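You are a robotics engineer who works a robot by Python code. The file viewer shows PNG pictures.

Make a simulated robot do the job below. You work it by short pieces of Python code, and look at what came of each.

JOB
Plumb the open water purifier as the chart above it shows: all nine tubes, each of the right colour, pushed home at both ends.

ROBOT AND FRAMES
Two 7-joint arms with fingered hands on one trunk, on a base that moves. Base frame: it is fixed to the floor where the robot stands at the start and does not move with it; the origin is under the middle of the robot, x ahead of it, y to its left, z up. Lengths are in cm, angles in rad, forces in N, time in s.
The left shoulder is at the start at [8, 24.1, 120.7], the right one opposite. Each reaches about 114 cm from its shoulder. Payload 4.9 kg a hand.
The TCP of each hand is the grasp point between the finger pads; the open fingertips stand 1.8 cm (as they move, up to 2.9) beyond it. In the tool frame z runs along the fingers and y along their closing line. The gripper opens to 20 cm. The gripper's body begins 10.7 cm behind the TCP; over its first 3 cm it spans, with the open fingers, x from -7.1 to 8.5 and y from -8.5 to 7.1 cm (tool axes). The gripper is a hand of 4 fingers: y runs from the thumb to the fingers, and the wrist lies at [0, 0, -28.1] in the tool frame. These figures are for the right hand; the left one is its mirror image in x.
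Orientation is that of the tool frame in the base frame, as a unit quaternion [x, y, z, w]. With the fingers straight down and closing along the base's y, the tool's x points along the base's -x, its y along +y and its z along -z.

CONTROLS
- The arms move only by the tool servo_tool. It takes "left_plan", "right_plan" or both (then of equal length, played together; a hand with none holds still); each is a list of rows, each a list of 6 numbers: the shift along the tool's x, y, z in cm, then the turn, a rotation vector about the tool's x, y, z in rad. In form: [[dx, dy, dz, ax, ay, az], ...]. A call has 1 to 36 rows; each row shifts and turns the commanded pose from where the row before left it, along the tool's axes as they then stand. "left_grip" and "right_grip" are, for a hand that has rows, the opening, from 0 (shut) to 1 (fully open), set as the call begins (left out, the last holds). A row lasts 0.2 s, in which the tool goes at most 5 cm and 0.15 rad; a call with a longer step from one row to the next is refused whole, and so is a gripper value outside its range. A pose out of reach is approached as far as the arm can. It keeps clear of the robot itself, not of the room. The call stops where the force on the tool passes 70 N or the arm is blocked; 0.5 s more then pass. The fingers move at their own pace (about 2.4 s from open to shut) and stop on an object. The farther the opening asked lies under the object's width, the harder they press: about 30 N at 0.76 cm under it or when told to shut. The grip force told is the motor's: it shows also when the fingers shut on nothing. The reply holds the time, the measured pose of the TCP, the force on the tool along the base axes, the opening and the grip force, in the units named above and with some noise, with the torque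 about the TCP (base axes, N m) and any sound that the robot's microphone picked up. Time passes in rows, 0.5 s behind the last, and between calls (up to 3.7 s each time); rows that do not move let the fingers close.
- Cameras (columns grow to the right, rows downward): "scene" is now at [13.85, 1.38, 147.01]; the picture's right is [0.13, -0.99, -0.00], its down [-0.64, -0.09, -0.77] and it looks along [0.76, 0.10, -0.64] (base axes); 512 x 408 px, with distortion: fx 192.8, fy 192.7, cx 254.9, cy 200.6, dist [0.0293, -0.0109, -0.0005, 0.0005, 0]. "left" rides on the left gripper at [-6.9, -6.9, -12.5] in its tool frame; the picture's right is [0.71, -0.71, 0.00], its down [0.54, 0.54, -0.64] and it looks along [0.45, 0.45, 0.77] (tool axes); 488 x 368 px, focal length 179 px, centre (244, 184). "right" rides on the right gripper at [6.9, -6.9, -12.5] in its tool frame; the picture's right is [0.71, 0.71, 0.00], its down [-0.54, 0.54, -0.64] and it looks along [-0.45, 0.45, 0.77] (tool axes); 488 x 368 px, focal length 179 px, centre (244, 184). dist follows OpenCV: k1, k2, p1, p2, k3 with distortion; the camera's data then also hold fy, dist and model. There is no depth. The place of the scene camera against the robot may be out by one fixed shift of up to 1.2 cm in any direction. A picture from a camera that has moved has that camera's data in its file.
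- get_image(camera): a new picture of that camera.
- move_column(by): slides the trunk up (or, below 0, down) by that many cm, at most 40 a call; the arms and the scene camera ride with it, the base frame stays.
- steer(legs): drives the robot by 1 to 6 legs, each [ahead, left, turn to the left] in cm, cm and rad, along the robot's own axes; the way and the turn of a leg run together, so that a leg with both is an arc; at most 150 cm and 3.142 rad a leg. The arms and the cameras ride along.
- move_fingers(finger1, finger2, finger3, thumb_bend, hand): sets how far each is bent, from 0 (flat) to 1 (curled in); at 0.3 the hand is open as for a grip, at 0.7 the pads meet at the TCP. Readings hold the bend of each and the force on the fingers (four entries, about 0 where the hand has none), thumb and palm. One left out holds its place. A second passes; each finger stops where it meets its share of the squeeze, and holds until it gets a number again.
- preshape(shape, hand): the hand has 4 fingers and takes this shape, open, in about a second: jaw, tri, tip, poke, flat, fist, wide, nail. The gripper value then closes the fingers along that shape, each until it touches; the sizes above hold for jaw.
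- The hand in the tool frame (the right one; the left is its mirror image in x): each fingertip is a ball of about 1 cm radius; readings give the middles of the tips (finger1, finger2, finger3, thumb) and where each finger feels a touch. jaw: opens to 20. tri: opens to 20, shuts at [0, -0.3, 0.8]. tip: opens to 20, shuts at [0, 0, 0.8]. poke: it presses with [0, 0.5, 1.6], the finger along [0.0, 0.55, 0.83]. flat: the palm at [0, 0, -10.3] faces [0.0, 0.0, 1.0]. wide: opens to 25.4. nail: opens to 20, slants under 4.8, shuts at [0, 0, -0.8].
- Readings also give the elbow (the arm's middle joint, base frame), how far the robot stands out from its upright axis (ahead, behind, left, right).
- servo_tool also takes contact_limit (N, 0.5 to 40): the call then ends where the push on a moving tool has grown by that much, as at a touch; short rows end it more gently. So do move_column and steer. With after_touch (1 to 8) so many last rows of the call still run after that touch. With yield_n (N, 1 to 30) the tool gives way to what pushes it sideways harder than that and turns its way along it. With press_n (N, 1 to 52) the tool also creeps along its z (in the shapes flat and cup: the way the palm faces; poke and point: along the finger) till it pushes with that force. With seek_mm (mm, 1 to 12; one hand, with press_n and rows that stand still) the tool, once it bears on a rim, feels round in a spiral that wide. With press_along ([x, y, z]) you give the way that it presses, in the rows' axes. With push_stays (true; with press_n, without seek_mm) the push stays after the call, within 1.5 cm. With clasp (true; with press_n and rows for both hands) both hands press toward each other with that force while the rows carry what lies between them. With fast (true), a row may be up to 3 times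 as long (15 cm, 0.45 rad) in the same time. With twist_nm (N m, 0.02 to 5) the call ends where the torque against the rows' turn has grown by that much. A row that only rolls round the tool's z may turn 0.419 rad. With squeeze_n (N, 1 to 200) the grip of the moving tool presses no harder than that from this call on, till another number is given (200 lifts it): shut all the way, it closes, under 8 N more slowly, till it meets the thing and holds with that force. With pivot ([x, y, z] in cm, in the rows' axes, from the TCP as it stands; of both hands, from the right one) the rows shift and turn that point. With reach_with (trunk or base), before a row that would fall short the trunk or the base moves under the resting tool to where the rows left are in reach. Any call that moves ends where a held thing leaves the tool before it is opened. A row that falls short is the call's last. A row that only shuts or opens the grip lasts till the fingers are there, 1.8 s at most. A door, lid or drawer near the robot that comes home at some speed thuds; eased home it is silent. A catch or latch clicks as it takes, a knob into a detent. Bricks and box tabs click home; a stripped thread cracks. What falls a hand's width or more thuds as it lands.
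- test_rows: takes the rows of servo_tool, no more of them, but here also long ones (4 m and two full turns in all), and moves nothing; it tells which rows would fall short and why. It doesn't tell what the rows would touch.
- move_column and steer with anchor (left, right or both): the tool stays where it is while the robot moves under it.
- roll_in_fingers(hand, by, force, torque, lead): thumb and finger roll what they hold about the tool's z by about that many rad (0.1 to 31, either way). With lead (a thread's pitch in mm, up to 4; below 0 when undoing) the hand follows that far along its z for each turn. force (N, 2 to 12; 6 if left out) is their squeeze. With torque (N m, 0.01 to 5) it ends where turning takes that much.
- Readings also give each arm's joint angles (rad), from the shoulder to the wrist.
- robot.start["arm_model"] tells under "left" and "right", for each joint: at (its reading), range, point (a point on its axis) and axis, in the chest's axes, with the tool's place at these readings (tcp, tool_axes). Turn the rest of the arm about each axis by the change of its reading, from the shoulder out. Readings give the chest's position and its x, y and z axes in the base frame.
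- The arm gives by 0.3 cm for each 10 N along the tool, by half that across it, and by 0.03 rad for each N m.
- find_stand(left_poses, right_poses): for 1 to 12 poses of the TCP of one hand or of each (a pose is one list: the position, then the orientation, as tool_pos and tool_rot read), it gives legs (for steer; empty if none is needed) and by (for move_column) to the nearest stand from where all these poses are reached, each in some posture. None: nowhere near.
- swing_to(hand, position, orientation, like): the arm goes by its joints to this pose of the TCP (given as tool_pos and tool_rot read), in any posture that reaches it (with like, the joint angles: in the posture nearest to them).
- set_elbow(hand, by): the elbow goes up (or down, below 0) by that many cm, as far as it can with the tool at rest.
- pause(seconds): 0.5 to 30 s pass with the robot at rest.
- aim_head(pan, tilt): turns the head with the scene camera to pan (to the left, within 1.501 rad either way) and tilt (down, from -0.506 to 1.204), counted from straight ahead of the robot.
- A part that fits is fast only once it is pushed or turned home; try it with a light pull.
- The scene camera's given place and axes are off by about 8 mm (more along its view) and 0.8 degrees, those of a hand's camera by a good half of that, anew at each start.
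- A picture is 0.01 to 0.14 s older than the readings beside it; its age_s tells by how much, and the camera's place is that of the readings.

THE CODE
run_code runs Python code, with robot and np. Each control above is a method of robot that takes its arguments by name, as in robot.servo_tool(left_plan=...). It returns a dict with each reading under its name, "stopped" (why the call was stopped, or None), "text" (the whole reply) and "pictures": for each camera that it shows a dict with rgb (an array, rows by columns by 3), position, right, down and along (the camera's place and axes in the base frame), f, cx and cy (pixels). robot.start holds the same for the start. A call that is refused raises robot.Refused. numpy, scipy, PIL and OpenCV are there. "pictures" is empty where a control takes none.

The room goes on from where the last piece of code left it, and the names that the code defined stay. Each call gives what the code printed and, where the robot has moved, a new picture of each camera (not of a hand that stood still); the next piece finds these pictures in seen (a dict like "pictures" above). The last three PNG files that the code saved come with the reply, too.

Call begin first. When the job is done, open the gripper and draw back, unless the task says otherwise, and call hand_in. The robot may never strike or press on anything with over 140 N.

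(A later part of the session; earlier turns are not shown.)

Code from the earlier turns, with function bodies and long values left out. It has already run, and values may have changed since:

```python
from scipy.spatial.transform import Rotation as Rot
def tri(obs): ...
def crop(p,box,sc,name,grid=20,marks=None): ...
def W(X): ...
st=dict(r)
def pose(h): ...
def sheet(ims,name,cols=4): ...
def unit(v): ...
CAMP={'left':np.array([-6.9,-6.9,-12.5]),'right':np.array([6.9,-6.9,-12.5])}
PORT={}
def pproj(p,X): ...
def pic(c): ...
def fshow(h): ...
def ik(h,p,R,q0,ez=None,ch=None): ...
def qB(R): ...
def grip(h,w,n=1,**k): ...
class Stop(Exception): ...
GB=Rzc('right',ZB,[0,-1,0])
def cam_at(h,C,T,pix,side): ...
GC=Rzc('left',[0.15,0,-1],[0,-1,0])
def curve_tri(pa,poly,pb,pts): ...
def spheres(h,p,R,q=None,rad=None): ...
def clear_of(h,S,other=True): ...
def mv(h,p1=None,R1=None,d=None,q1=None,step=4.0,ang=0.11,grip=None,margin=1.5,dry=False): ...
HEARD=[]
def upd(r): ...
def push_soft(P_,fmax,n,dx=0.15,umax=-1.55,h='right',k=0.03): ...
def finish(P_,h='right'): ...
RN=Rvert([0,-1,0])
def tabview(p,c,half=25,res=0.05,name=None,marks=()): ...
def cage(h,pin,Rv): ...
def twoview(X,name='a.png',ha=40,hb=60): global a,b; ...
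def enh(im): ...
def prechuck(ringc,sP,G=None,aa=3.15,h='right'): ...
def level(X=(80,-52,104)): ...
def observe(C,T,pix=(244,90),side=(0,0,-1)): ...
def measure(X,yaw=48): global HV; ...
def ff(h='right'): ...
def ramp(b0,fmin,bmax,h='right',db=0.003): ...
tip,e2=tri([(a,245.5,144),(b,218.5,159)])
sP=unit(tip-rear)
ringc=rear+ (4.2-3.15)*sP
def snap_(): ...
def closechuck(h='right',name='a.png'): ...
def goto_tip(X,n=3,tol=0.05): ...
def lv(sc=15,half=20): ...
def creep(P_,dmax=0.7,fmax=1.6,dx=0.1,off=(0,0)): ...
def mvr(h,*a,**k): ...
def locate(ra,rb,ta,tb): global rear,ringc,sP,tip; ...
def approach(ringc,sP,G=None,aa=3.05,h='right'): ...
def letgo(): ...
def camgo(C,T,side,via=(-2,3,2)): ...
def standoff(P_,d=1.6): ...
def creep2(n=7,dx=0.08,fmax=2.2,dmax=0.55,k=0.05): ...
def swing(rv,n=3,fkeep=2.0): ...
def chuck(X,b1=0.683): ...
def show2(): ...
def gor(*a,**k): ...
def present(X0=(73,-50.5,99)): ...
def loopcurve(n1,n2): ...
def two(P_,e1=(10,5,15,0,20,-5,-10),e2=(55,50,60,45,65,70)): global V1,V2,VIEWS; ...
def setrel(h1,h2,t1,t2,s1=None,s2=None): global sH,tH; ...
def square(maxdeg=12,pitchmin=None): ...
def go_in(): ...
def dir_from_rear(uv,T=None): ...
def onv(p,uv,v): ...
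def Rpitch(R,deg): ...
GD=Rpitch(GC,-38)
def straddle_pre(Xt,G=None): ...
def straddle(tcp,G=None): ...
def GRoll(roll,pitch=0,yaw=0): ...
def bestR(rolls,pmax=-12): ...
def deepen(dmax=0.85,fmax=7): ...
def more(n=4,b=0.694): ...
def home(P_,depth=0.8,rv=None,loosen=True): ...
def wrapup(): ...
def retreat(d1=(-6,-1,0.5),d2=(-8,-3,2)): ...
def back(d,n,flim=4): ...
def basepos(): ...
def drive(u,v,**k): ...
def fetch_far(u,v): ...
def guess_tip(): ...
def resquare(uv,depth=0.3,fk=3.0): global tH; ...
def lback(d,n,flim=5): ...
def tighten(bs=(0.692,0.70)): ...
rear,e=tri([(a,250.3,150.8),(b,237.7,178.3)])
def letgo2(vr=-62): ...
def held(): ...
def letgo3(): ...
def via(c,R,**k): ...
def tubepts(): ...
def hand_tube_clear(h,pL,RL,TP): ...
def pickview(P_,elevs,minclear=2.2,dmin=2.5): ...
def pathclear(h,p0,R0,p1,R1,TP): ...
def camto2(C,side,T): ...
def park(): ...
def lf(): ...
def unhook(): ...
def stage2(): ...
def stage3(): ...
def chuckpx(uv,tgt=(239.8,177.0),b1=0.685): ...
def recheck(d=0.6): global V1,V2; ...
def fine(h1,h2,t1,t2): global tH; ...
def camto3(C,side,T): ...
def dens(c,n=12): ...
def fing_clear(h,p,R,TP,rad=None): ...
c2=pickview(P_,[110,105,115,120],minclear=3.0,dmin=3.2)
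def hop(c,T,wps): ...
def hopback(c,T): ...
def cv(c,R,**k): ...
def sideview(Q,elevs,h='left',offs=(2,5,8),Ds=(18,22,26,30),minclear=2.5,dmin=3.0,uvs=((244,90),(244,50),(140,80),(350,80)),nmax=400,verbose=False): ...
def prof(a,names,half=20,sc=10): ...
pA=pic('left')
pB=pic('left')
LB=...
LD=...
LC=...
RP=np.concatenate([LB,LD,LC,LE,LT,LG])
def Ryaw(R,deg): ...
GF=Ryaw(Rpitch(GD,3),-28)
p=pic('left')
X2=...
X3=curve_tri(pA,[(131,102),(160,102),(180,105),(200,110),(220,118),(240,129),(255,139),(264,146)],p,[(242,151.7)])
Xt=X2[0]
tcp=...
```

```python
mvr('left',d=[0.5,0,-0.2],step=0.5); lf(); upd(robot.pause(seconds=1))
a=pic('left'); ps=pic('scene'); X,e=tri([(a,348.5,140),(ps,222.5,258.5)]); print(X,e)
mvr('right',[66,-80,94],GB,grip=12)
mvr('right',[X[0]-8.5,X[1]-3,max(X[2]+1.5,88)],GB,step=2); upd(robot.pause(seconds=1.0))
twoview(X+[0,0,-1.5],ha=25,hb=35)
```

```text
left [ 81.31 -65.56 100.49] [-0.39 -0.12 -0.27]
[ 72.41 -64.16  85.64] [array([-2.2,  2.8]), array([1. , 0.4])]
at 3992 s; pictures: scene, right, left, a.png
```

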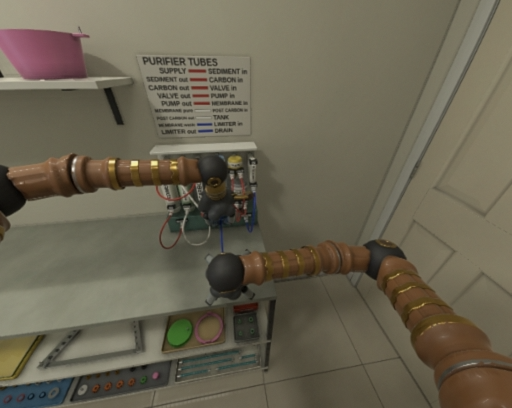

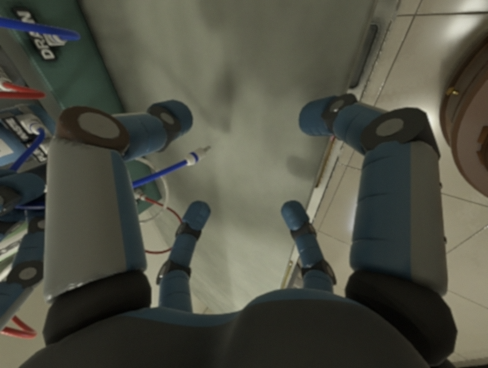

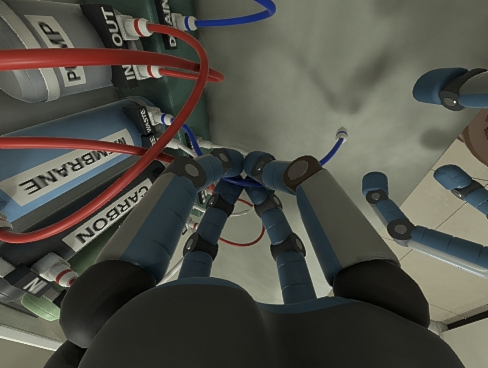

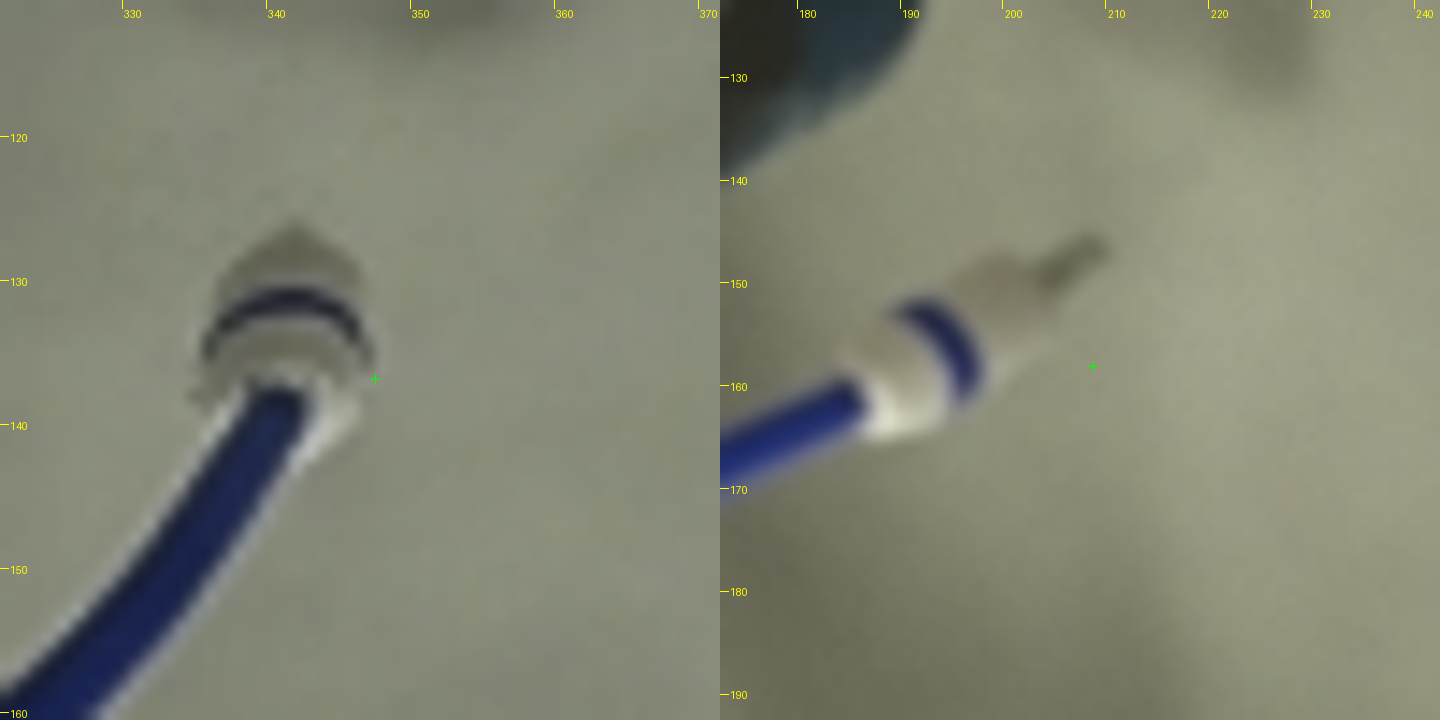

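```python
locate((340.7,139.0),(184.8,161.7),(342.1,128.0),(208.7,146.8))
if abs(np.linalg.norm(rear-tip)-4.2)<0.6 and ringc[2]>84.5: approach(ringc,sP,aa=3.42)
```

```text
[ 73.47 -64.93  87.18] [array([0. , 0.2]), array([-0. , -0.2])] [ 73.42 -64.88  82.88] [array([-0. , -0.4]), array([0.1, 0.5])] 4.298248844266691
[-0.01  0.01 -1.  ] [ 73.46 -64.92  86.13]
[ 73.48 -65.03  86.36]
at 3998 s; pictures: scene, right, b.png, a.png
```

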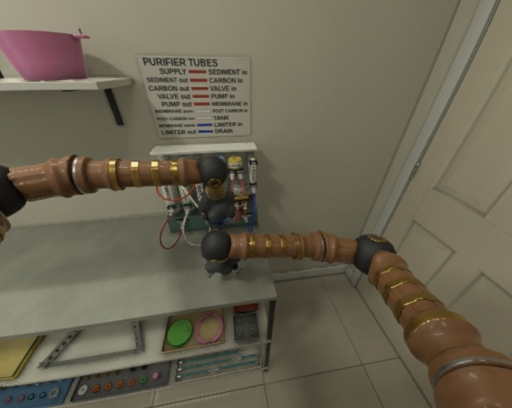

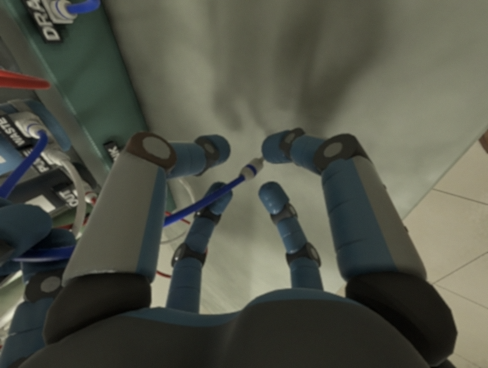

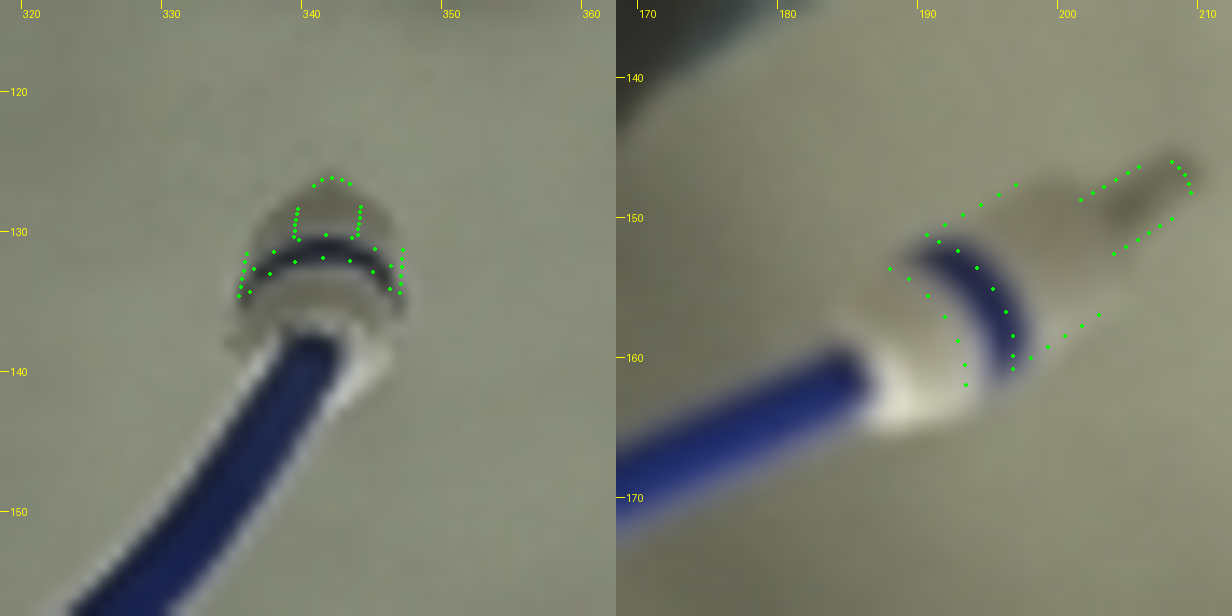

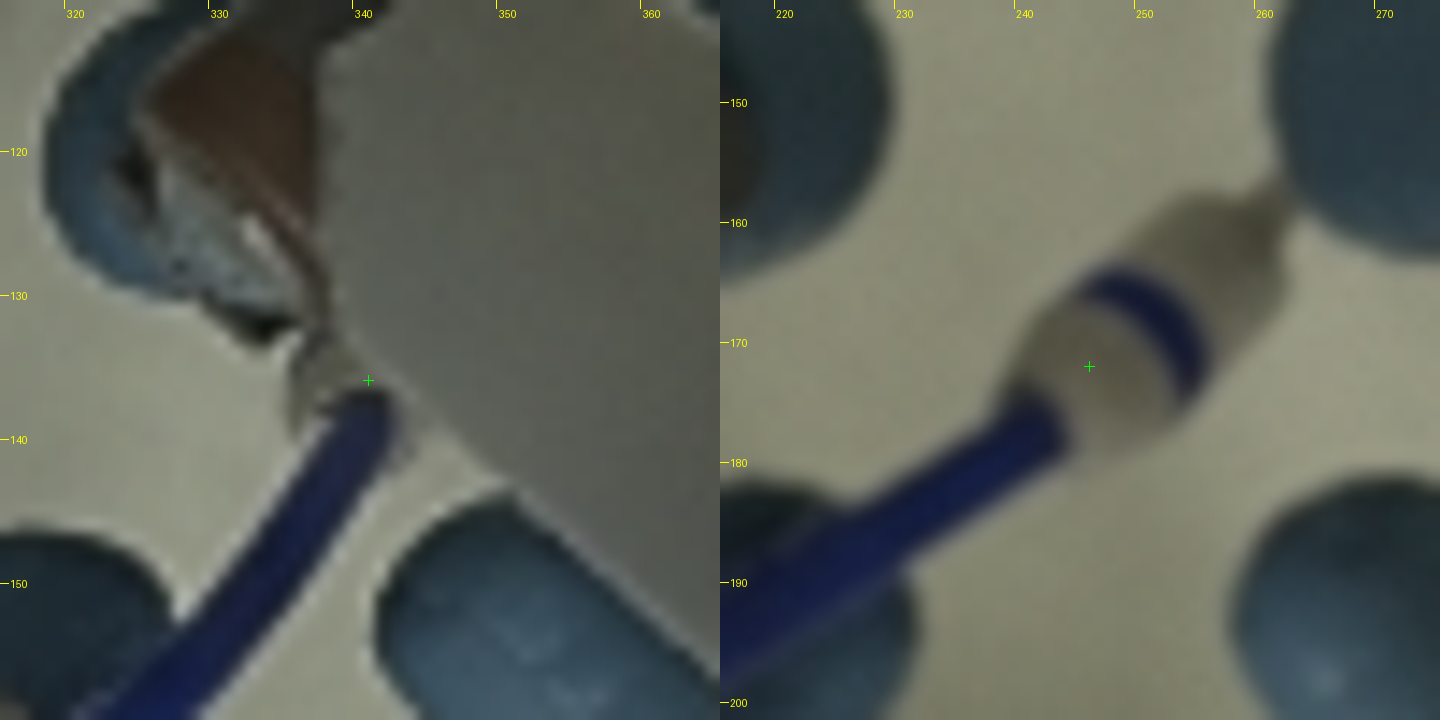

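```python
chuckpx((241.3,177.0))
```

```text
shift [-0.12 -0.   -0.07]
[2.3 2.  2.6 3.2] [1.49 1.47 1.58 1.36] [[0.75, 0.01, 1.15], [-0.04, 0.71, 1.03], [-0.71, -0.06, 0.92], [0.01, -0.67, 0.88]]
[2.4 2.  2.4 3.3] [1.49 1.47 1.58 1.36] [[0.79, -0.03, 1.06], [0.0, 0.69, 0.95], [-0.63, -0.02, 0.88], [-0.06, -0.83, 0.94]]
at 4006 s; pictures: scene, right, a.png
```

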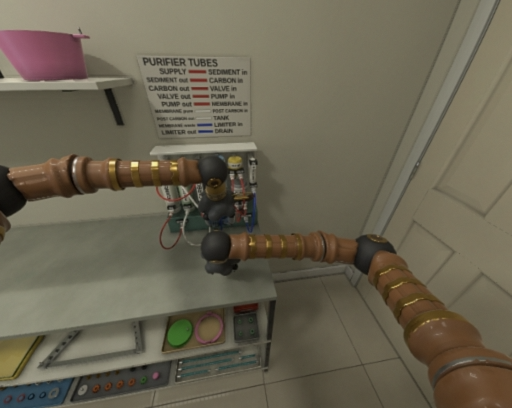

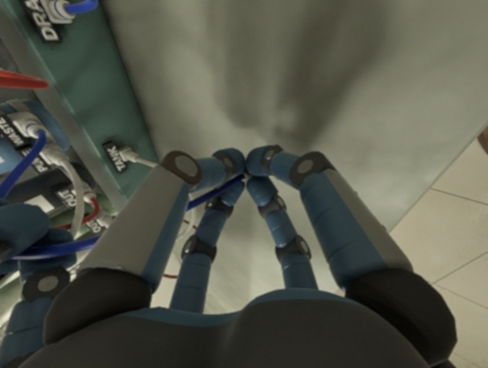

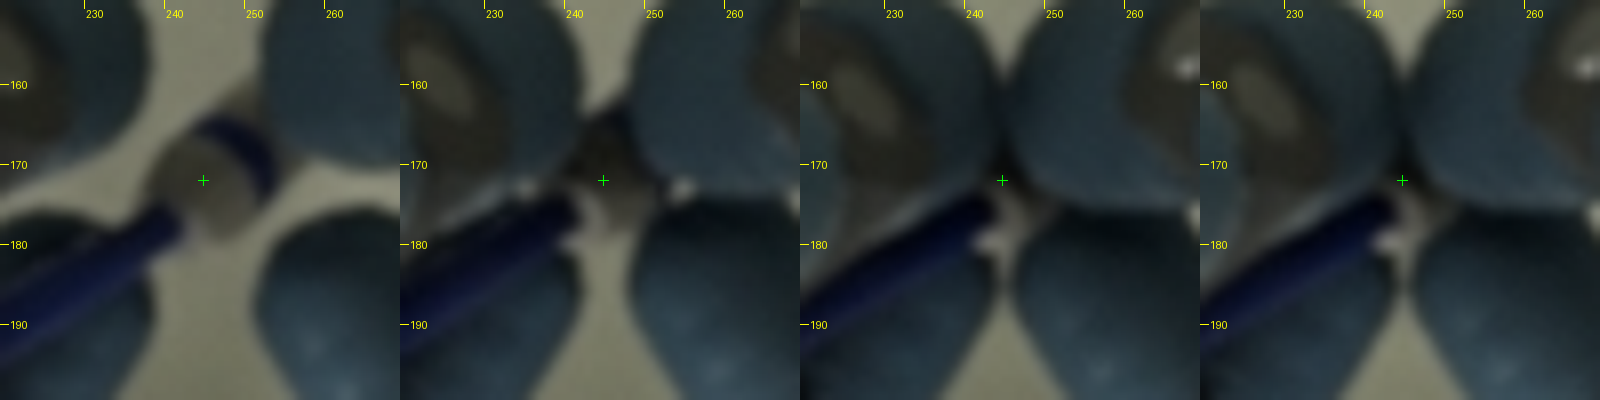

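```python
held(); mvr('left',d=[0.0,0,-0.6],step=0.6); grip('left',4.0,4); mvr('left',d=[-2.5,0,8],step=1.2); lf(); fshow('right')
mvr('left',[78,-60,120],Rpitch(GC,-5),step=2); grip('left',1.0,4); mvr('left',[78,-52,124],RN,step=2); fshow('right')
P_=np.array(PORT['l_in']); tH=np.array([1.15,0.9,4.3]); sH=unit(tH-[0,0,.85])
for r,R in zip((0,-15,-30,-45),bestR((0,-15,-30,-45))):
    p=P_+[1.35,0,0]-R@tH; S=spheres('right',p,R); print(r,{k:round(float(v),1) for k,v in clear_of('right',S,False).items() if v<5},'cam',p+R@CAMP['right'],fing_clear('right',p,R,RP),'gap dir',R@unit([-1,-1,0]))
```

```text
left [ 78.86 -65.45 107.86] [ 0.15 -0.22  0.09]
[0.68, 0.68, 0.68, 0.68] [[1.49, 0.03, 0.78], [-0.06, 1.47, 0.82], [-1.58, -0.03, 0.81], [-0.03, -1.36, 0.8]] [2.4, 2.0, 2.5, 0.1, 3.3, 0.0] 0.57 {'right_touch': [[0.74, -0.01, 1.1], [-0.01, 0.68, 1.09], [-0.69, 0.01, 0.88], [0.08, -0.7, 0.92]]}
[0.68, 0.68, 0.68, 0.68] [[1.49, 0.03, 0.78], [-0.06, 1.47, 0.82], [-1.58, -0.03, 0.81], [-0.03, -1.36, 0.8]] [2.4, 1.9, 2.6, 0.0, 3.0, 0.0] 0.57 {'right_touch': [[0.58, 0.02, 1.1], [-0.04, 0.7, 0.97], [-0.68, 0.01, 0.94], [0.07, -0.71, 0.96]]}
0 2.9 [ 0.92  0.39 -0.05] [1. 0. 0.]
-15 9.0 [ 0.92  0.36 -0.16] [ 1.  0. -0.]
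-30 14.3 [ 0.92  0.3  -0.25] [ 1. -0.  0.]
-45 18.4 [ 0.92  0.23 -0.32] [ 1. -0.  0.]
0 {'pur': 0.7} cam [ 83.53 -85.51 124.27] [6.87 5.83 2.36 5.29] gap dir [-0.39  0.92  0.  ]
-15 {'pur': 0.7} cam [ 83.53 -82.43 125.24] [6.74 6.19 3.51 4.92] gap dir [-0.39  0.89 -0.26]
-30 {'pur': 0.7} cam [ 83.53 -79.29 125.33] [6.54 6.47 4.46 4.58] gap dir [-0.39  0.78 -0.48]
-45 {'pur': 0.7} cam [ 83.53 -76.37 124.61] [6.27 6.69 4.86 3.91] gap dir [-0.39  0.63 -0.67]
at 4020 s; pictures: scene, left
```

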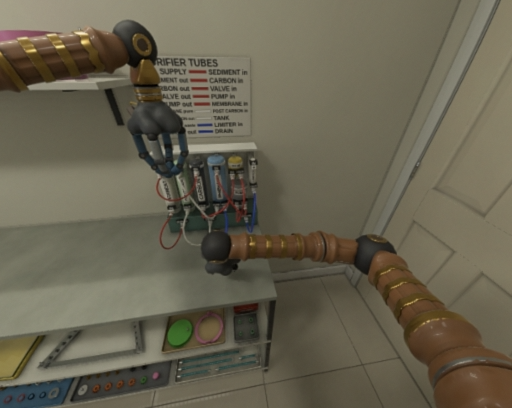

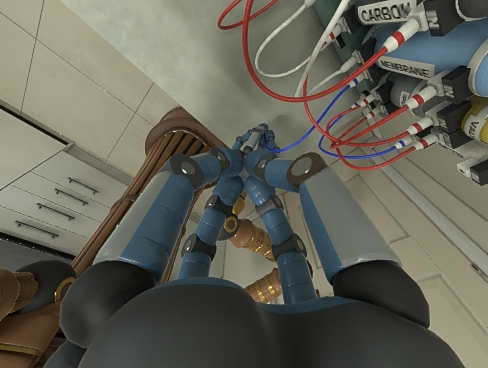

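```python
GA_=bestR([-42])[0]
q,e,el=ik('right',P_+[1.35,0,0]-GA_@tH,GA_,np.array([0.6,1.27,-2.0,1.7,-0.6,-0.76,-2.3]),ez=115); print(q,e,el, robot.start['arm_model']['right']['range'])
ims=[via([75,-68,92],GRoll(80,48,2))]
ims.append(via([76,-73,98],GRoll(55,35,8)))
ims.append(via([78,-78,104],GRoll(20,25,12)))
sheet(ims,'a.png',3); print(st['right_joint angles'])
```

```text
-42 17.7 [ 0.92  0.24 -0.3 ] [ 1. -0.  0.]
[ 0.65  1.87 -1.78  1.88  0.37 -0.72 -3.  ] 0.004549888737706445 [  44.3  -119.38  133.32] [[-1.8675, 1.8675], [-1.15192, 2.16421], [-2.56563, 2.56563], [0.03491, 2.56563], [-2.86234, 2.86234], [-2.00713, 2.00713], [-3.00197, 3.00197]]
[ 75.02 -67.86  92.04] [ 0.17 -0.1  -0.51] [2.5 2.  2.5 3.1] [1.49 1.47 1.58 1.36]
[ 75.78 -73.02  97.86] [-0.24 -0.08 -0.47] [2.7 2.  2.4 3.1] [1.49 1.47 1.58 1.36]
[ 78.12 -78.13 104.14] [-0.16  0.39 -0.23] [2.7 2.  2.1 2.7] [1.39 1.47 1.58 1.36]
[0.686, 1.84, -1.843, 2.335, 0.33, -1.131, -1.77]
at 4027 s; pictures: scene, right, a.png
```

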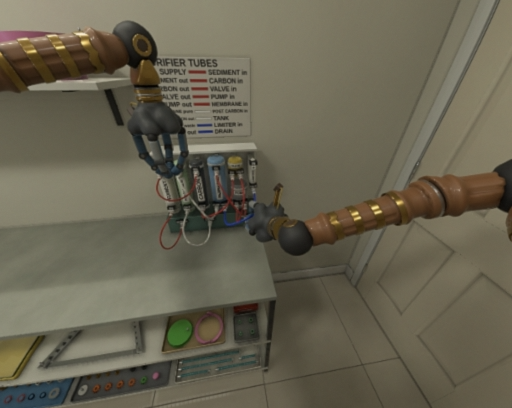

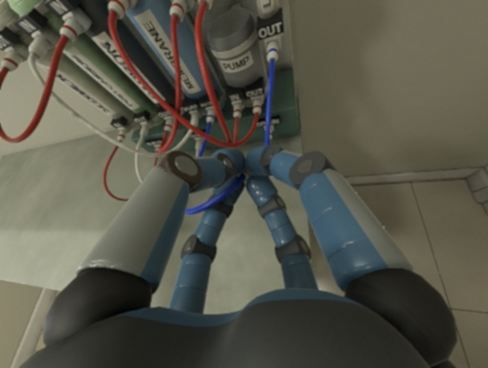

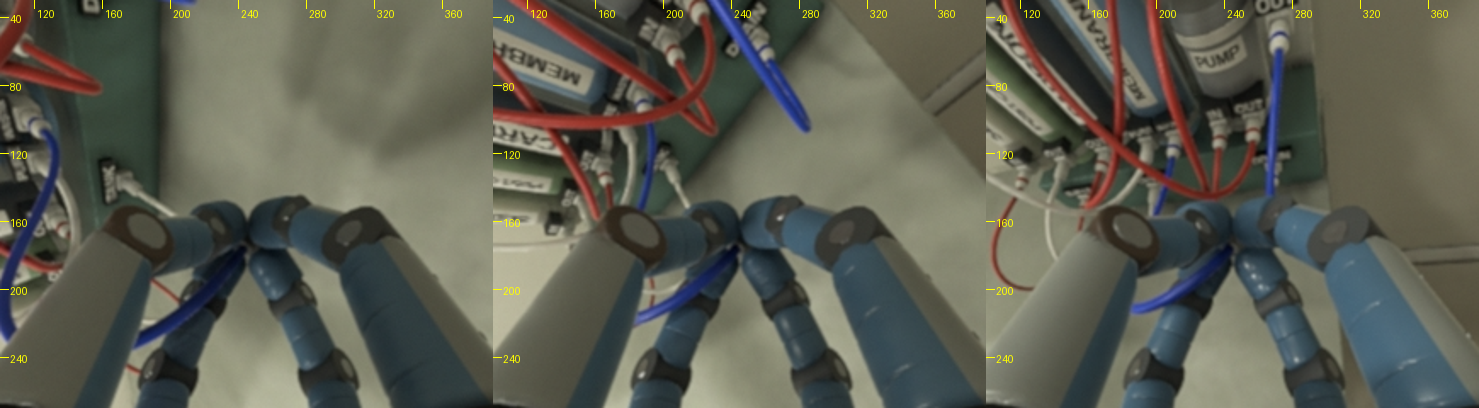

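```python
GA_=bestR([-32])[0]
ims=[via([81.5,-80,109.5],GRoll(-10,18,15))]
ims.append(via([86,-80.5,112.5],GRoll(-26,16,17))); print(st['right_joint angles'],W(st['right_elbow']))
ims.append(via([89,-80.5,113.7],GA_)); print(st['right_joint angles'],W(st['right_elbow']))
sheet(ims,'a.png',3)
a=pic('left')
```

```text
-32 14.9 [ 0.92  0.29 -0.26] [ 1.  0. -0.]
[ 81.53 -79.81 109.59] [-0.05  0.17  0.16] [2.6 2.1 2.4 2.7] [1.4  1.47 1.58 1.36]
[ 85.96 -80.58 112.48] [ 0.06  0.1  -0.52] [2.5 2.2 2.3 2.7] [1.4  1.47 1.58 1.36]
[0.754, 1.962, -1.831, 2.175, 0.19, -0.836, -2.487] [  40.14 -121.92  137.  ]
[ 88.91 -80.5  113.59] [ 0.   -0.11 -0.18] [2.7 2.1 2.4 2.7] [1.4  1.47 1.58 1.36]
[0.717, 1.995, -1.861, 2.091, 0.164, -0.771, -2.541] [  40.91 -120.5   138.32]
at 4033 s; pictures: scene, right, a.png
```

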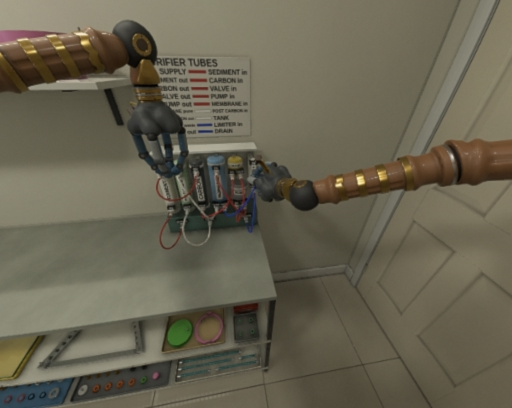

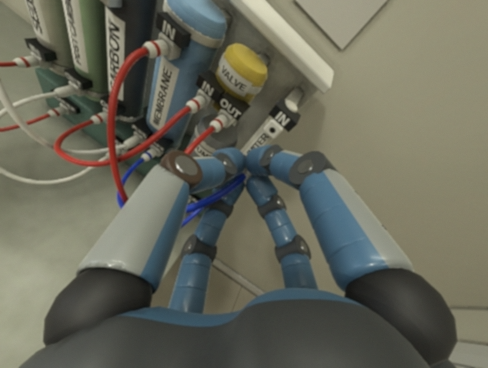

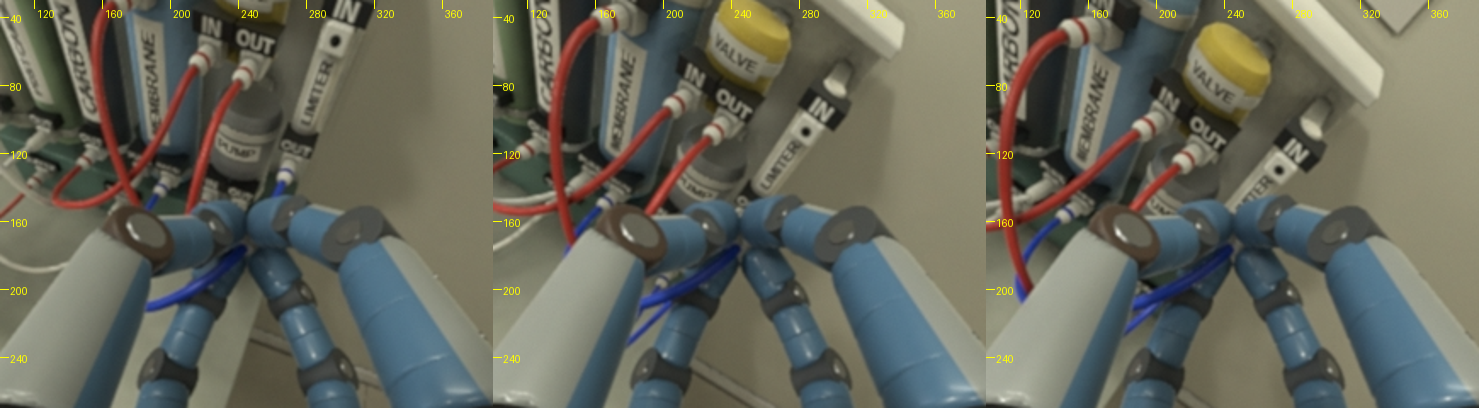

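```python
via(P_+[-2,0,0]-GA_@(tH-[0,0,.85]),GA_,margin=0.3)
EXTRA=[dens([(95,-66.6,94),(88,-68,94),(84,-72,99),(84,-76,106),(88,-79,112),(92,-80.5,113.8)],5),LB,LC,LD]
for el in ([20,15,25,30,35,40],[50,60,70],[100,110,120,130]):
    try: print(el); pickview(P_,el)
    except Stop as e: print(e)
```

```text
[ 92.13 -80.49 113.9 ] [-0.03  0.45 -0.61] [2.5 2.1 2.4 2.8] [1.4  1.47 1.58 1.36]
[20, 15, 25, 30, 35, 40]
view (20, 20, 26, 0, np.float64(3.3)) [ 93.26 -72.72 124.  ]
[50, 60, 70]
view (50, 20, 26, 0, np.float64(3.3)) [ 93.26 -78.84 126.55]
[100, 110, 120, 130]
view (100, 20, 26, 0.4, np.float64(3.4)) [ 90.94 -88.61 122.66]
at 4034 s; pictures: scene, right
```

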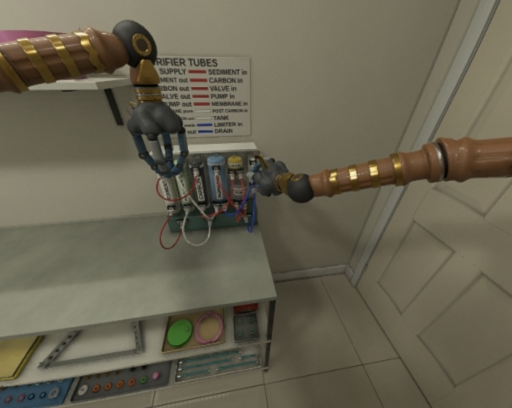

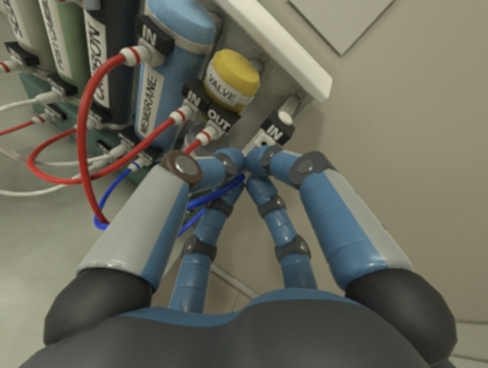

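```python
c1=pickview(P_,[20,15,25,30]); V1=camto3(*c1,P_+[-1,0,0])
c2=pickview(P_,[100,110,95,120]); V2=camto3(*c2,P_+[-1,0,0]); VIEWS=(c1,c2); show2()
```

```text
view (20, 20, 26, 0, np.float64(3.3)) [ 93.26 -72.72 124.  ]
view (100, 20, 26, 0.4, np.float64(3.4)) [ 90.94 -88.61 122.66]
Traceback (most recent call last):
  File "code407", line 2, in <module>
    c2=pickview(P_,[100,110,95,120]); V2=camto3(*c2,P_+[-1,0,0]); VIEWS=(c1,c2); show2()
                                         ~~~~~~^^^^^^^^^^^^^^^^^
  File "code349", line 7, in camto3
    mv('left',(p+pL)/2+np.array([-1,0,6]),Rm,step=2); return camto2(C,side,T)
                                                             ~~~~~~^^^^^^^^^^
  File "code269", line 41, in camto2
    mv('left',pL,RL,step=2.5)
    ~~^^^^^^^^^^^^^^^^^^^^^^^
  File "code86", line 54, in mv
    if bad or short: raise Stop(f'{h} plan refused: {bad} {short} q={q}')
                     ^^^^^^^^^^^^^^^^^^^^^^^^^^^^^^^^^^^^^^^^^^^^^^^^^^^^
Stop: left plan refused: {'hand': np.float64(1.4)} None q=[-0.47  2.02 -2.57  0.35 -1.06  1.7   1.16]
at 4041 s; pictures: scene, left
```

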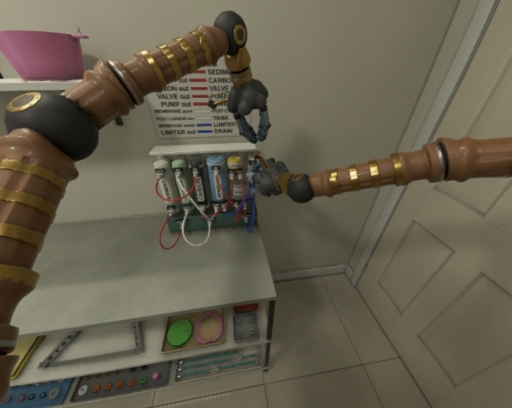

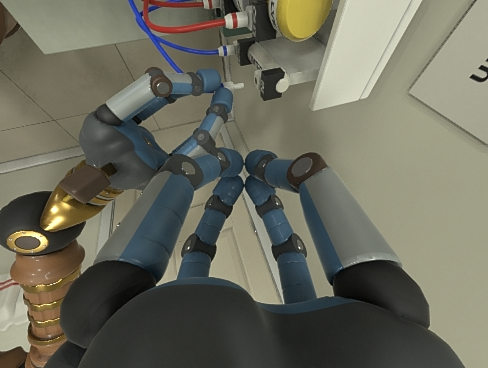

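```python
c2=pickview(P_,[88,82,94,76],minclear=3.2); V2=camto3(*c2,P_+[-1,0,0]); VIEWS=(c1,c2); show2(); print(st['left_joint angles'])
```

```text
view (88, 24, 29, 0, np.float64(3.3)) [ 91.36 -86.94 127.33]
[0.68, 0.68, 0.68, 0.68] [[1.39, -0.13, 0.82], [-0.06, 1.47, 0.82], [-1.58, -0.03, 0.81], [-0.03, -1.36, 0.8]] [2.6, 2.1, 2.2, 0.0, 2.8, 0.0] 0.47 {'right_touch': [[0.68, -0.08, 1.0], [0.02, 0.71, 1.03], [-0.69, 0.03, 0.82], [0.0, -0.57, 0.94]]}
[-0.183, 2.032, -1.724, 0.63, -1.606, 1.778, 1.721]
at 4044 s; pictures: scene, left, a.png
```

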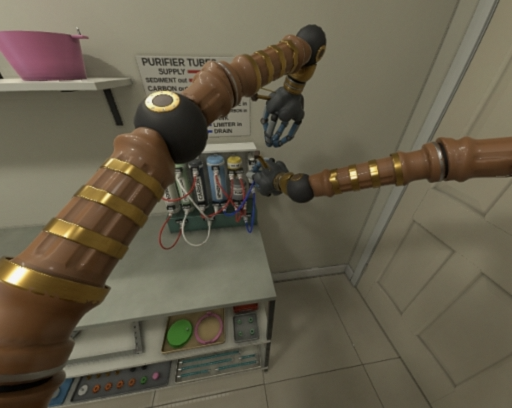

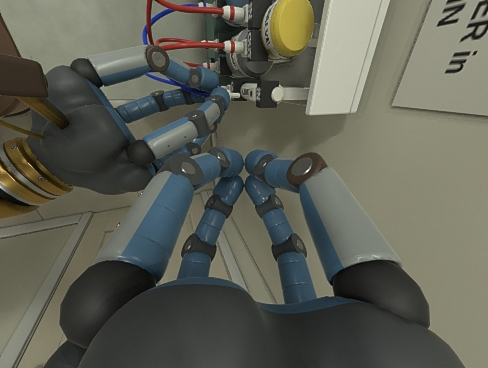

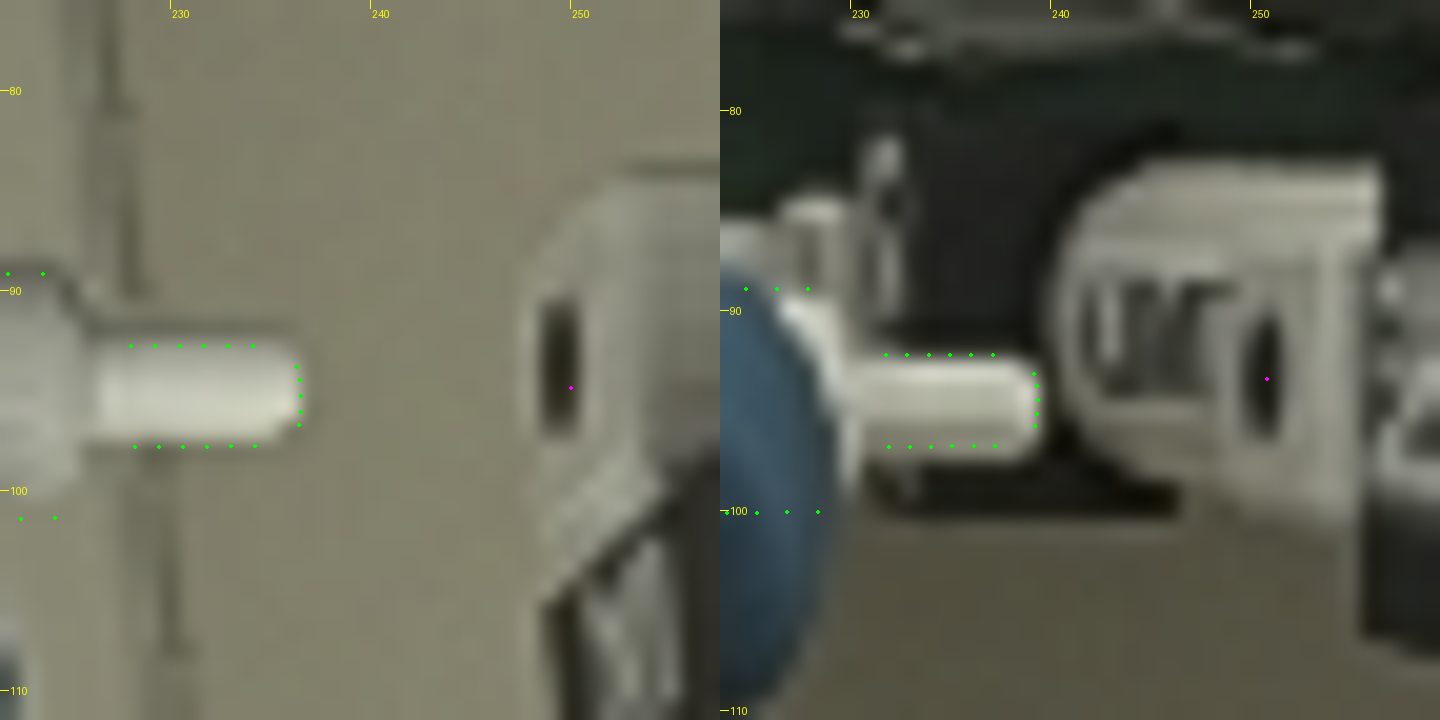

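```python
setrel((249.5,94.0),(250.8,93.4),(236.2,94.7),(238.9,94.9),(225.5,94.9),(229.8,94.8)); square()
goto_tip(P_+[-0.55,0,0],n=2); upd(robot.pause(seconds=0.5)); print(W(st['right_mean force'])); V2=pic('left')
p,R=pose('left'); pL,RL=cam_at('left',c1[0],P_+[-1,0,0],(244,90),c1[1]); Rm=Rot.from_rotvec(Rot.from_matrix(RL@R.T).as_rotvec()/2).as_matrix()@R
mv('left',(p+pL)/2+np.array([0,0,5]),Rm,step=2); V1=camto3(*c1,P_+[-1,0,0]); show2()
```

```text
hole [-0.02 -0.   -0.1 ] [array([0.3, 0.1]), array([-0.3,  0.1])] tip-hole [-1.82 -0.18  0.  ] [array([0., 0.]), array([-0.,  0.])] model [-1.88 -0.13 -0.01]
dir [ 1.   -0.01 -0.02] [array([0.2, 0. ]), array([-0.2,  0. ])] by centre [ 1.   -0.01  0.  ]
[1.19 0.96 4.34] [0.3  0.26 0.92] [ 1.   -0.01 -0.01]
tip [-0.55 -0.11  0.  ]
[-0.48  0.13 -0.66]
[0.68, 0.68, 0.68, 0.68] [[1.39, -0.13, 0.82], [-0.06, 1.47, 0.82], [-1.58, -0.03, 0.81], [-0.03, -1.36, 0.8]] [2.6, 2.0, 2.4, 0.1, 2.8, 0.0] 0.47 {'right_touch': [[0.69, -0.08, 1.0], [-0.04, 0.65, 0.94], [-0.7, 0.05, 0.86], [0.02, -0.6, 0.89]]}
at 4051 s; pictures: scene, right, left, a.png
```

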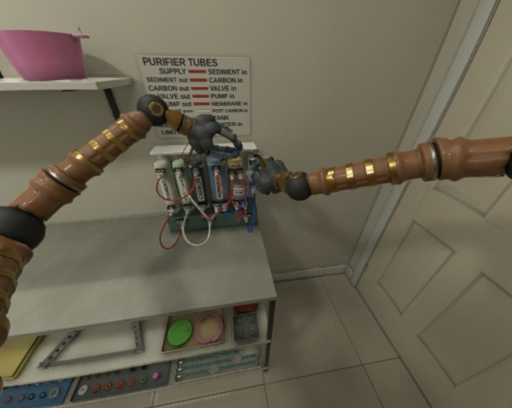

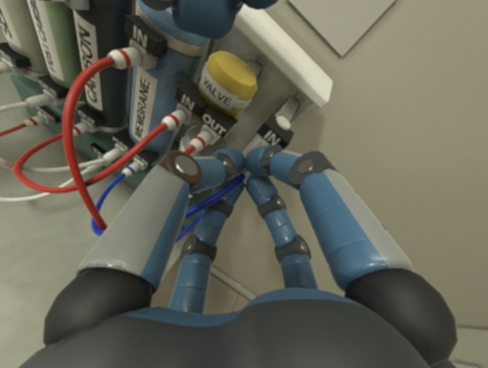

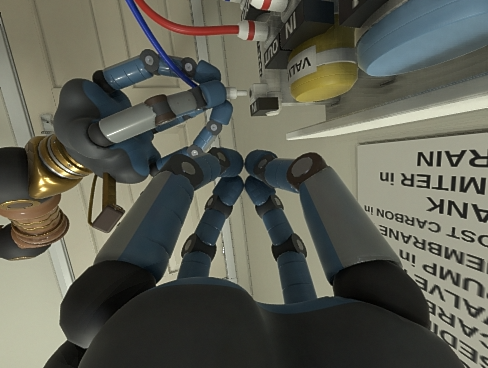

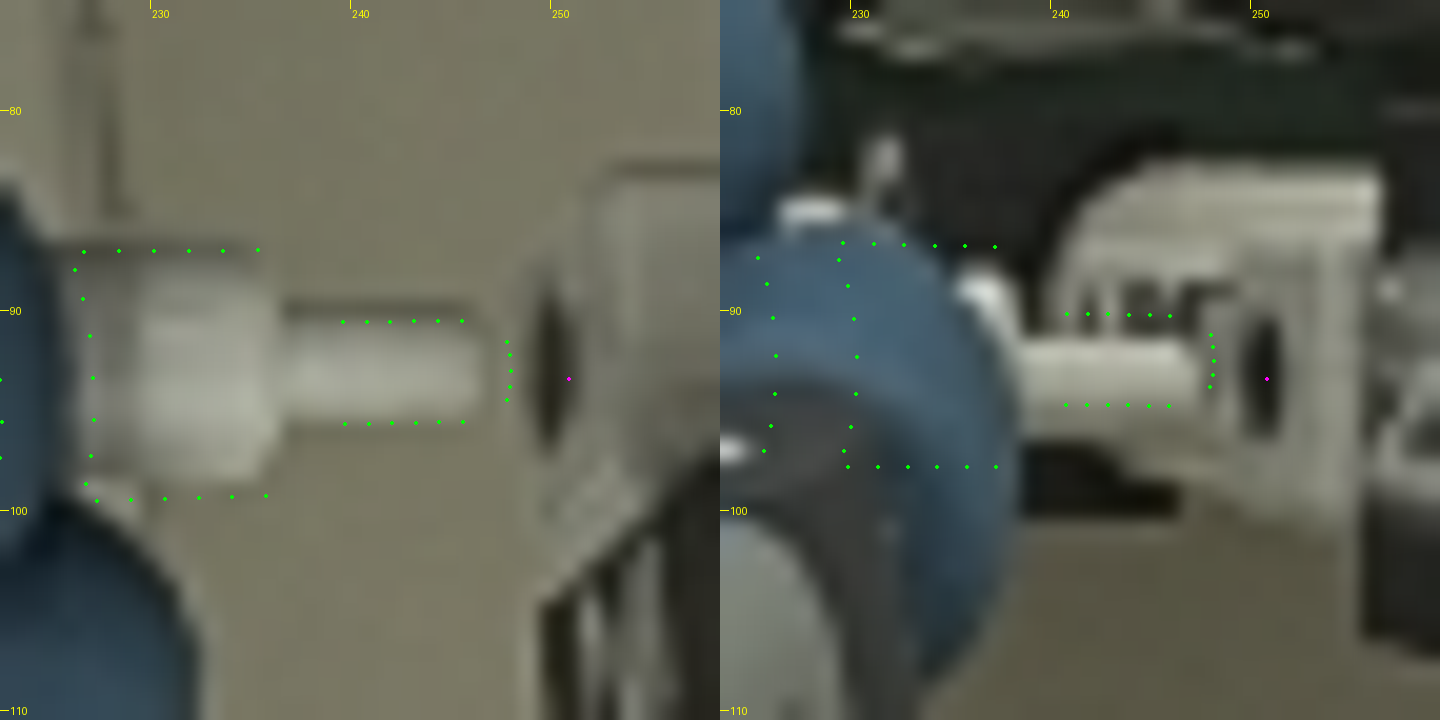

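```python
fine((249.9,93.2),(250.8,93.4),(246.2,92.6),(246.8,94.0))
```

```text
tip-hole [-0.53 -0.07 -0.12]
[-0.12  0.1  -0.1 ] [-0.49  0.34 -0.39] [2.5 2.3 2.6 2.9]
[-0.13  0.03 -0.12] [-0.19  0.17 -0.58] [2.4 2.1 2.5 2.8]
[-0.13  0.07 -0.14] [-0.56  0.25 -0.41] [2.5 2.  2.6 2.7]
[-0.14  0.06 -0.14] [-0.46 -0.   -0.77] [2.5 2.  2.4 2.9]
[ 0.05 -0.02 -0.1 ] [-0.49  0.02 -0.26] [2.5 2.1 2.5 2.7]
[ 0.26  0.05 -0.06] [-0.41  0.39 -0.56] [2.4 2.2 2.5 2.8]
[ 0.35 -0.08 -0.19] [-0.36  0.89 -0.49] [2.4 1.9 2.4 3.1]
[ 0.28  0.19 -0.25] [-1.02  0.3  -0.2 ] [2.6 2.2 2.6 3. ]
[ 0.39  0.   -0.14] [-1.74 -0.03 -0.8 ] [2.6 2.4 2.7 3.3]
at 4063 s; pictures: scene, right, a.png
```

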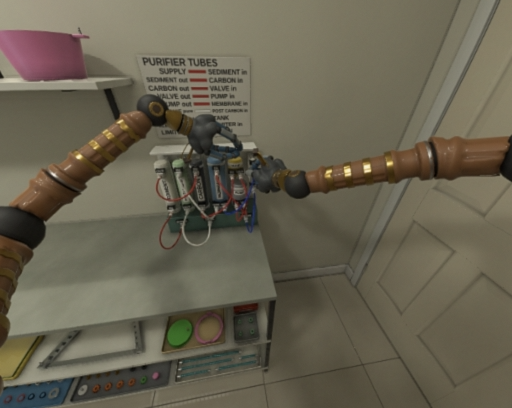

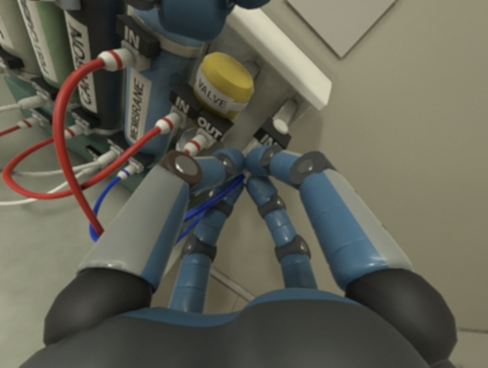

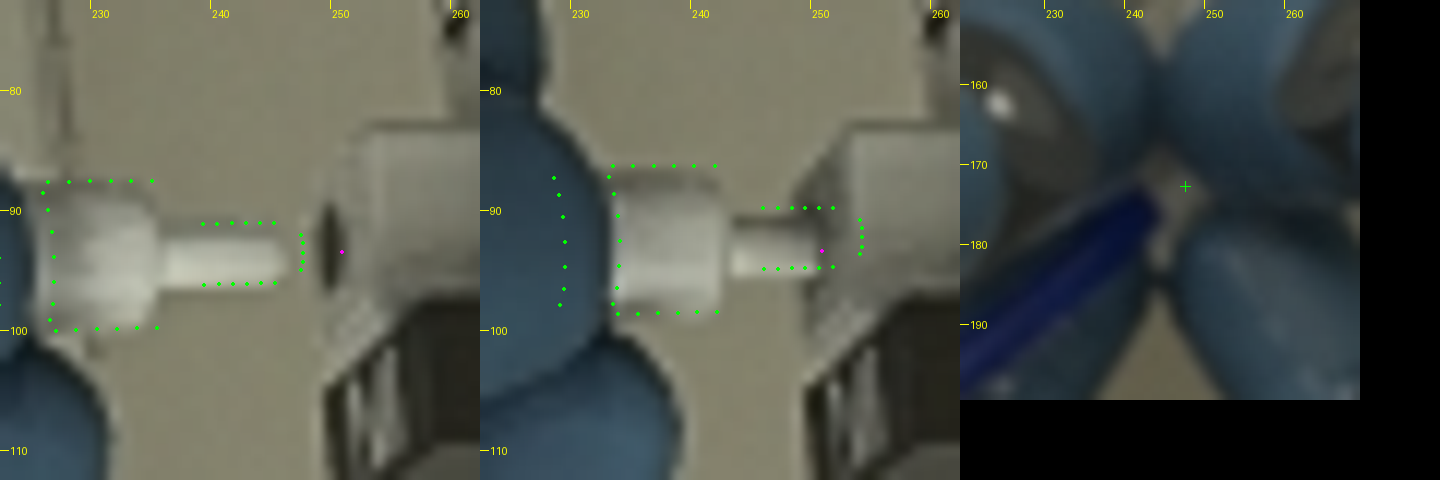

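```python
stage2()
```

```text
[ 0.44  0.02 -0.13] [-2.49  0.07 -0.36] [2.8 2.5 2.9 3.3]
[ 0.51  0.21 -0.22] [-3.19  0.42 -0.42] [2.9 2.6 3.  3.4]
0.692 [3.8 6.  3.2 4.1] [1.3  1.36 1.5  1.34] [-1.19  0.02 -0.26] [ 0.5   0.18 -0.13]
0.7 [ 8.5 13.6  6.2  8.7] [1.24 1.44 1.41 1.16] [-3.76 -1.63 -0.47] [ 0.38  0.07 -0.16]
[ 0.39  0.07 -0.03] [-5.51 -1.2  -0.16] [11.2 13.2  7.   9.6]
[ 0.46 -0.06 -0.06] [-7.34 -1.4   1.14] [11.9 13.2  7.4 10.4]
[ 0.54 -0.   -0.08] [-9.81 -1.55  0.23] [11.7 13.9  8.  10.7]
[] [-3.32 -0.01  0.15]
at 4072 s; pictures: scene, right, a.png
```

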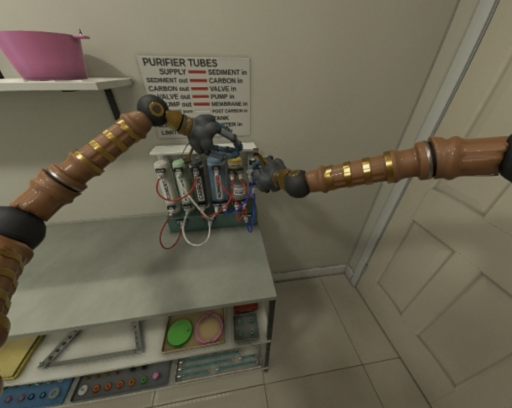

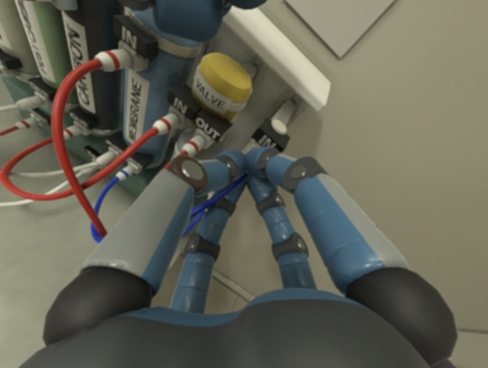

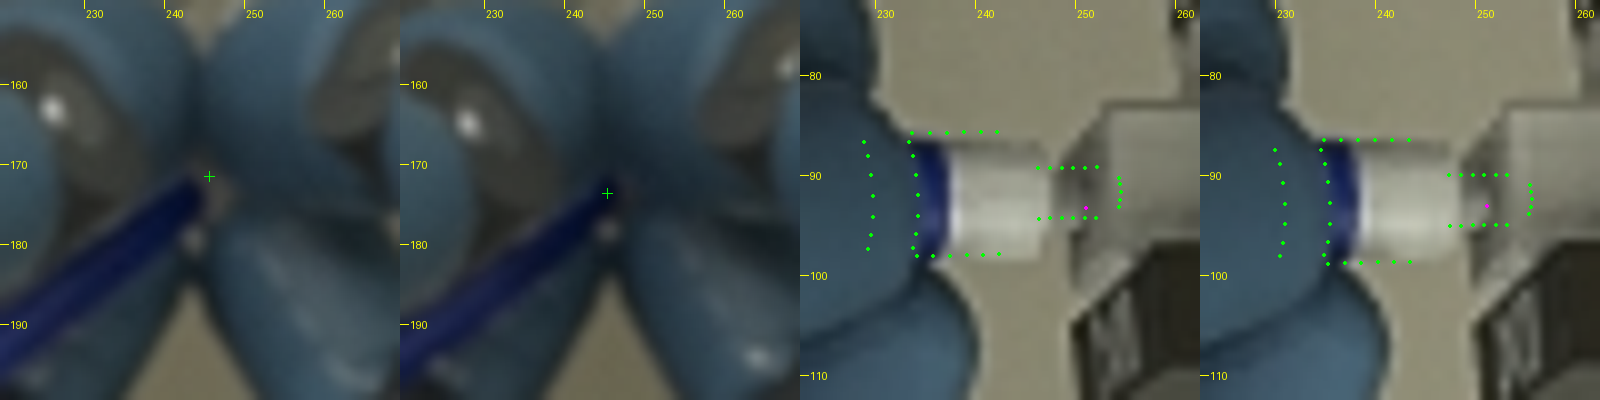

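```python
F=push_soft(P_,20,12,dx=0.15,umax=-2.1); print(HEARD); ims=[lv(sc=12),snap_()]
if HEARD:
    ok=finish(P_); print('held',ok); ims.append(lv(sc=12)); print(W(st['right_mean force']))
sheet(ims,'a.png',3)
```

```text
[-3.3  -0.06  0.13] [-11.68  -1.28   1.2 ] [12.6, 13.7, 8.2, 11.3]
heard snap
[-2.94 -0.16  0.01] [-8.98 -0.82  0.1 ] [7.9, 13.6, 7.1, 12.2]
['snap']
[-2.86 -0.02  0.08] [-9.85 -0.51  0.11] [8.2, 14.2, 7.8, 12.7]
[-2.81 -0.01  0.09] [-9.89 -0.5  -0.09] [8.3, 14.4, 8.0, 12.8]
[-2.77 -0.17  0.17] [-14.02  -1.23   0.36] [14.6, 12.9, 10.1, 11.0]
[-2.79 -0.11  0.12] [-7.5  -0.45  1.79] [9.5, 13.6, 8.3, 12.2]
[-2.82 -0.16  0.12] [-1.34  0.55  0.74] [9.2, 11.8, 7.8, 11.2]
[-2.85 -0.12  0.26] [1.09 1.11 0.33] [9.1, 11.0, 7.3, 10.5]
[-2.87 -0.13  0.25] [4.31 1.14 0.23] [9.0, 10.4, 6.5, 9.7]
pull 4.312351730983713 moved -0.1006803755985004
held True
[0.88 0.39 0.11]
at 4081 s; pictures: scene, right, a.png
```

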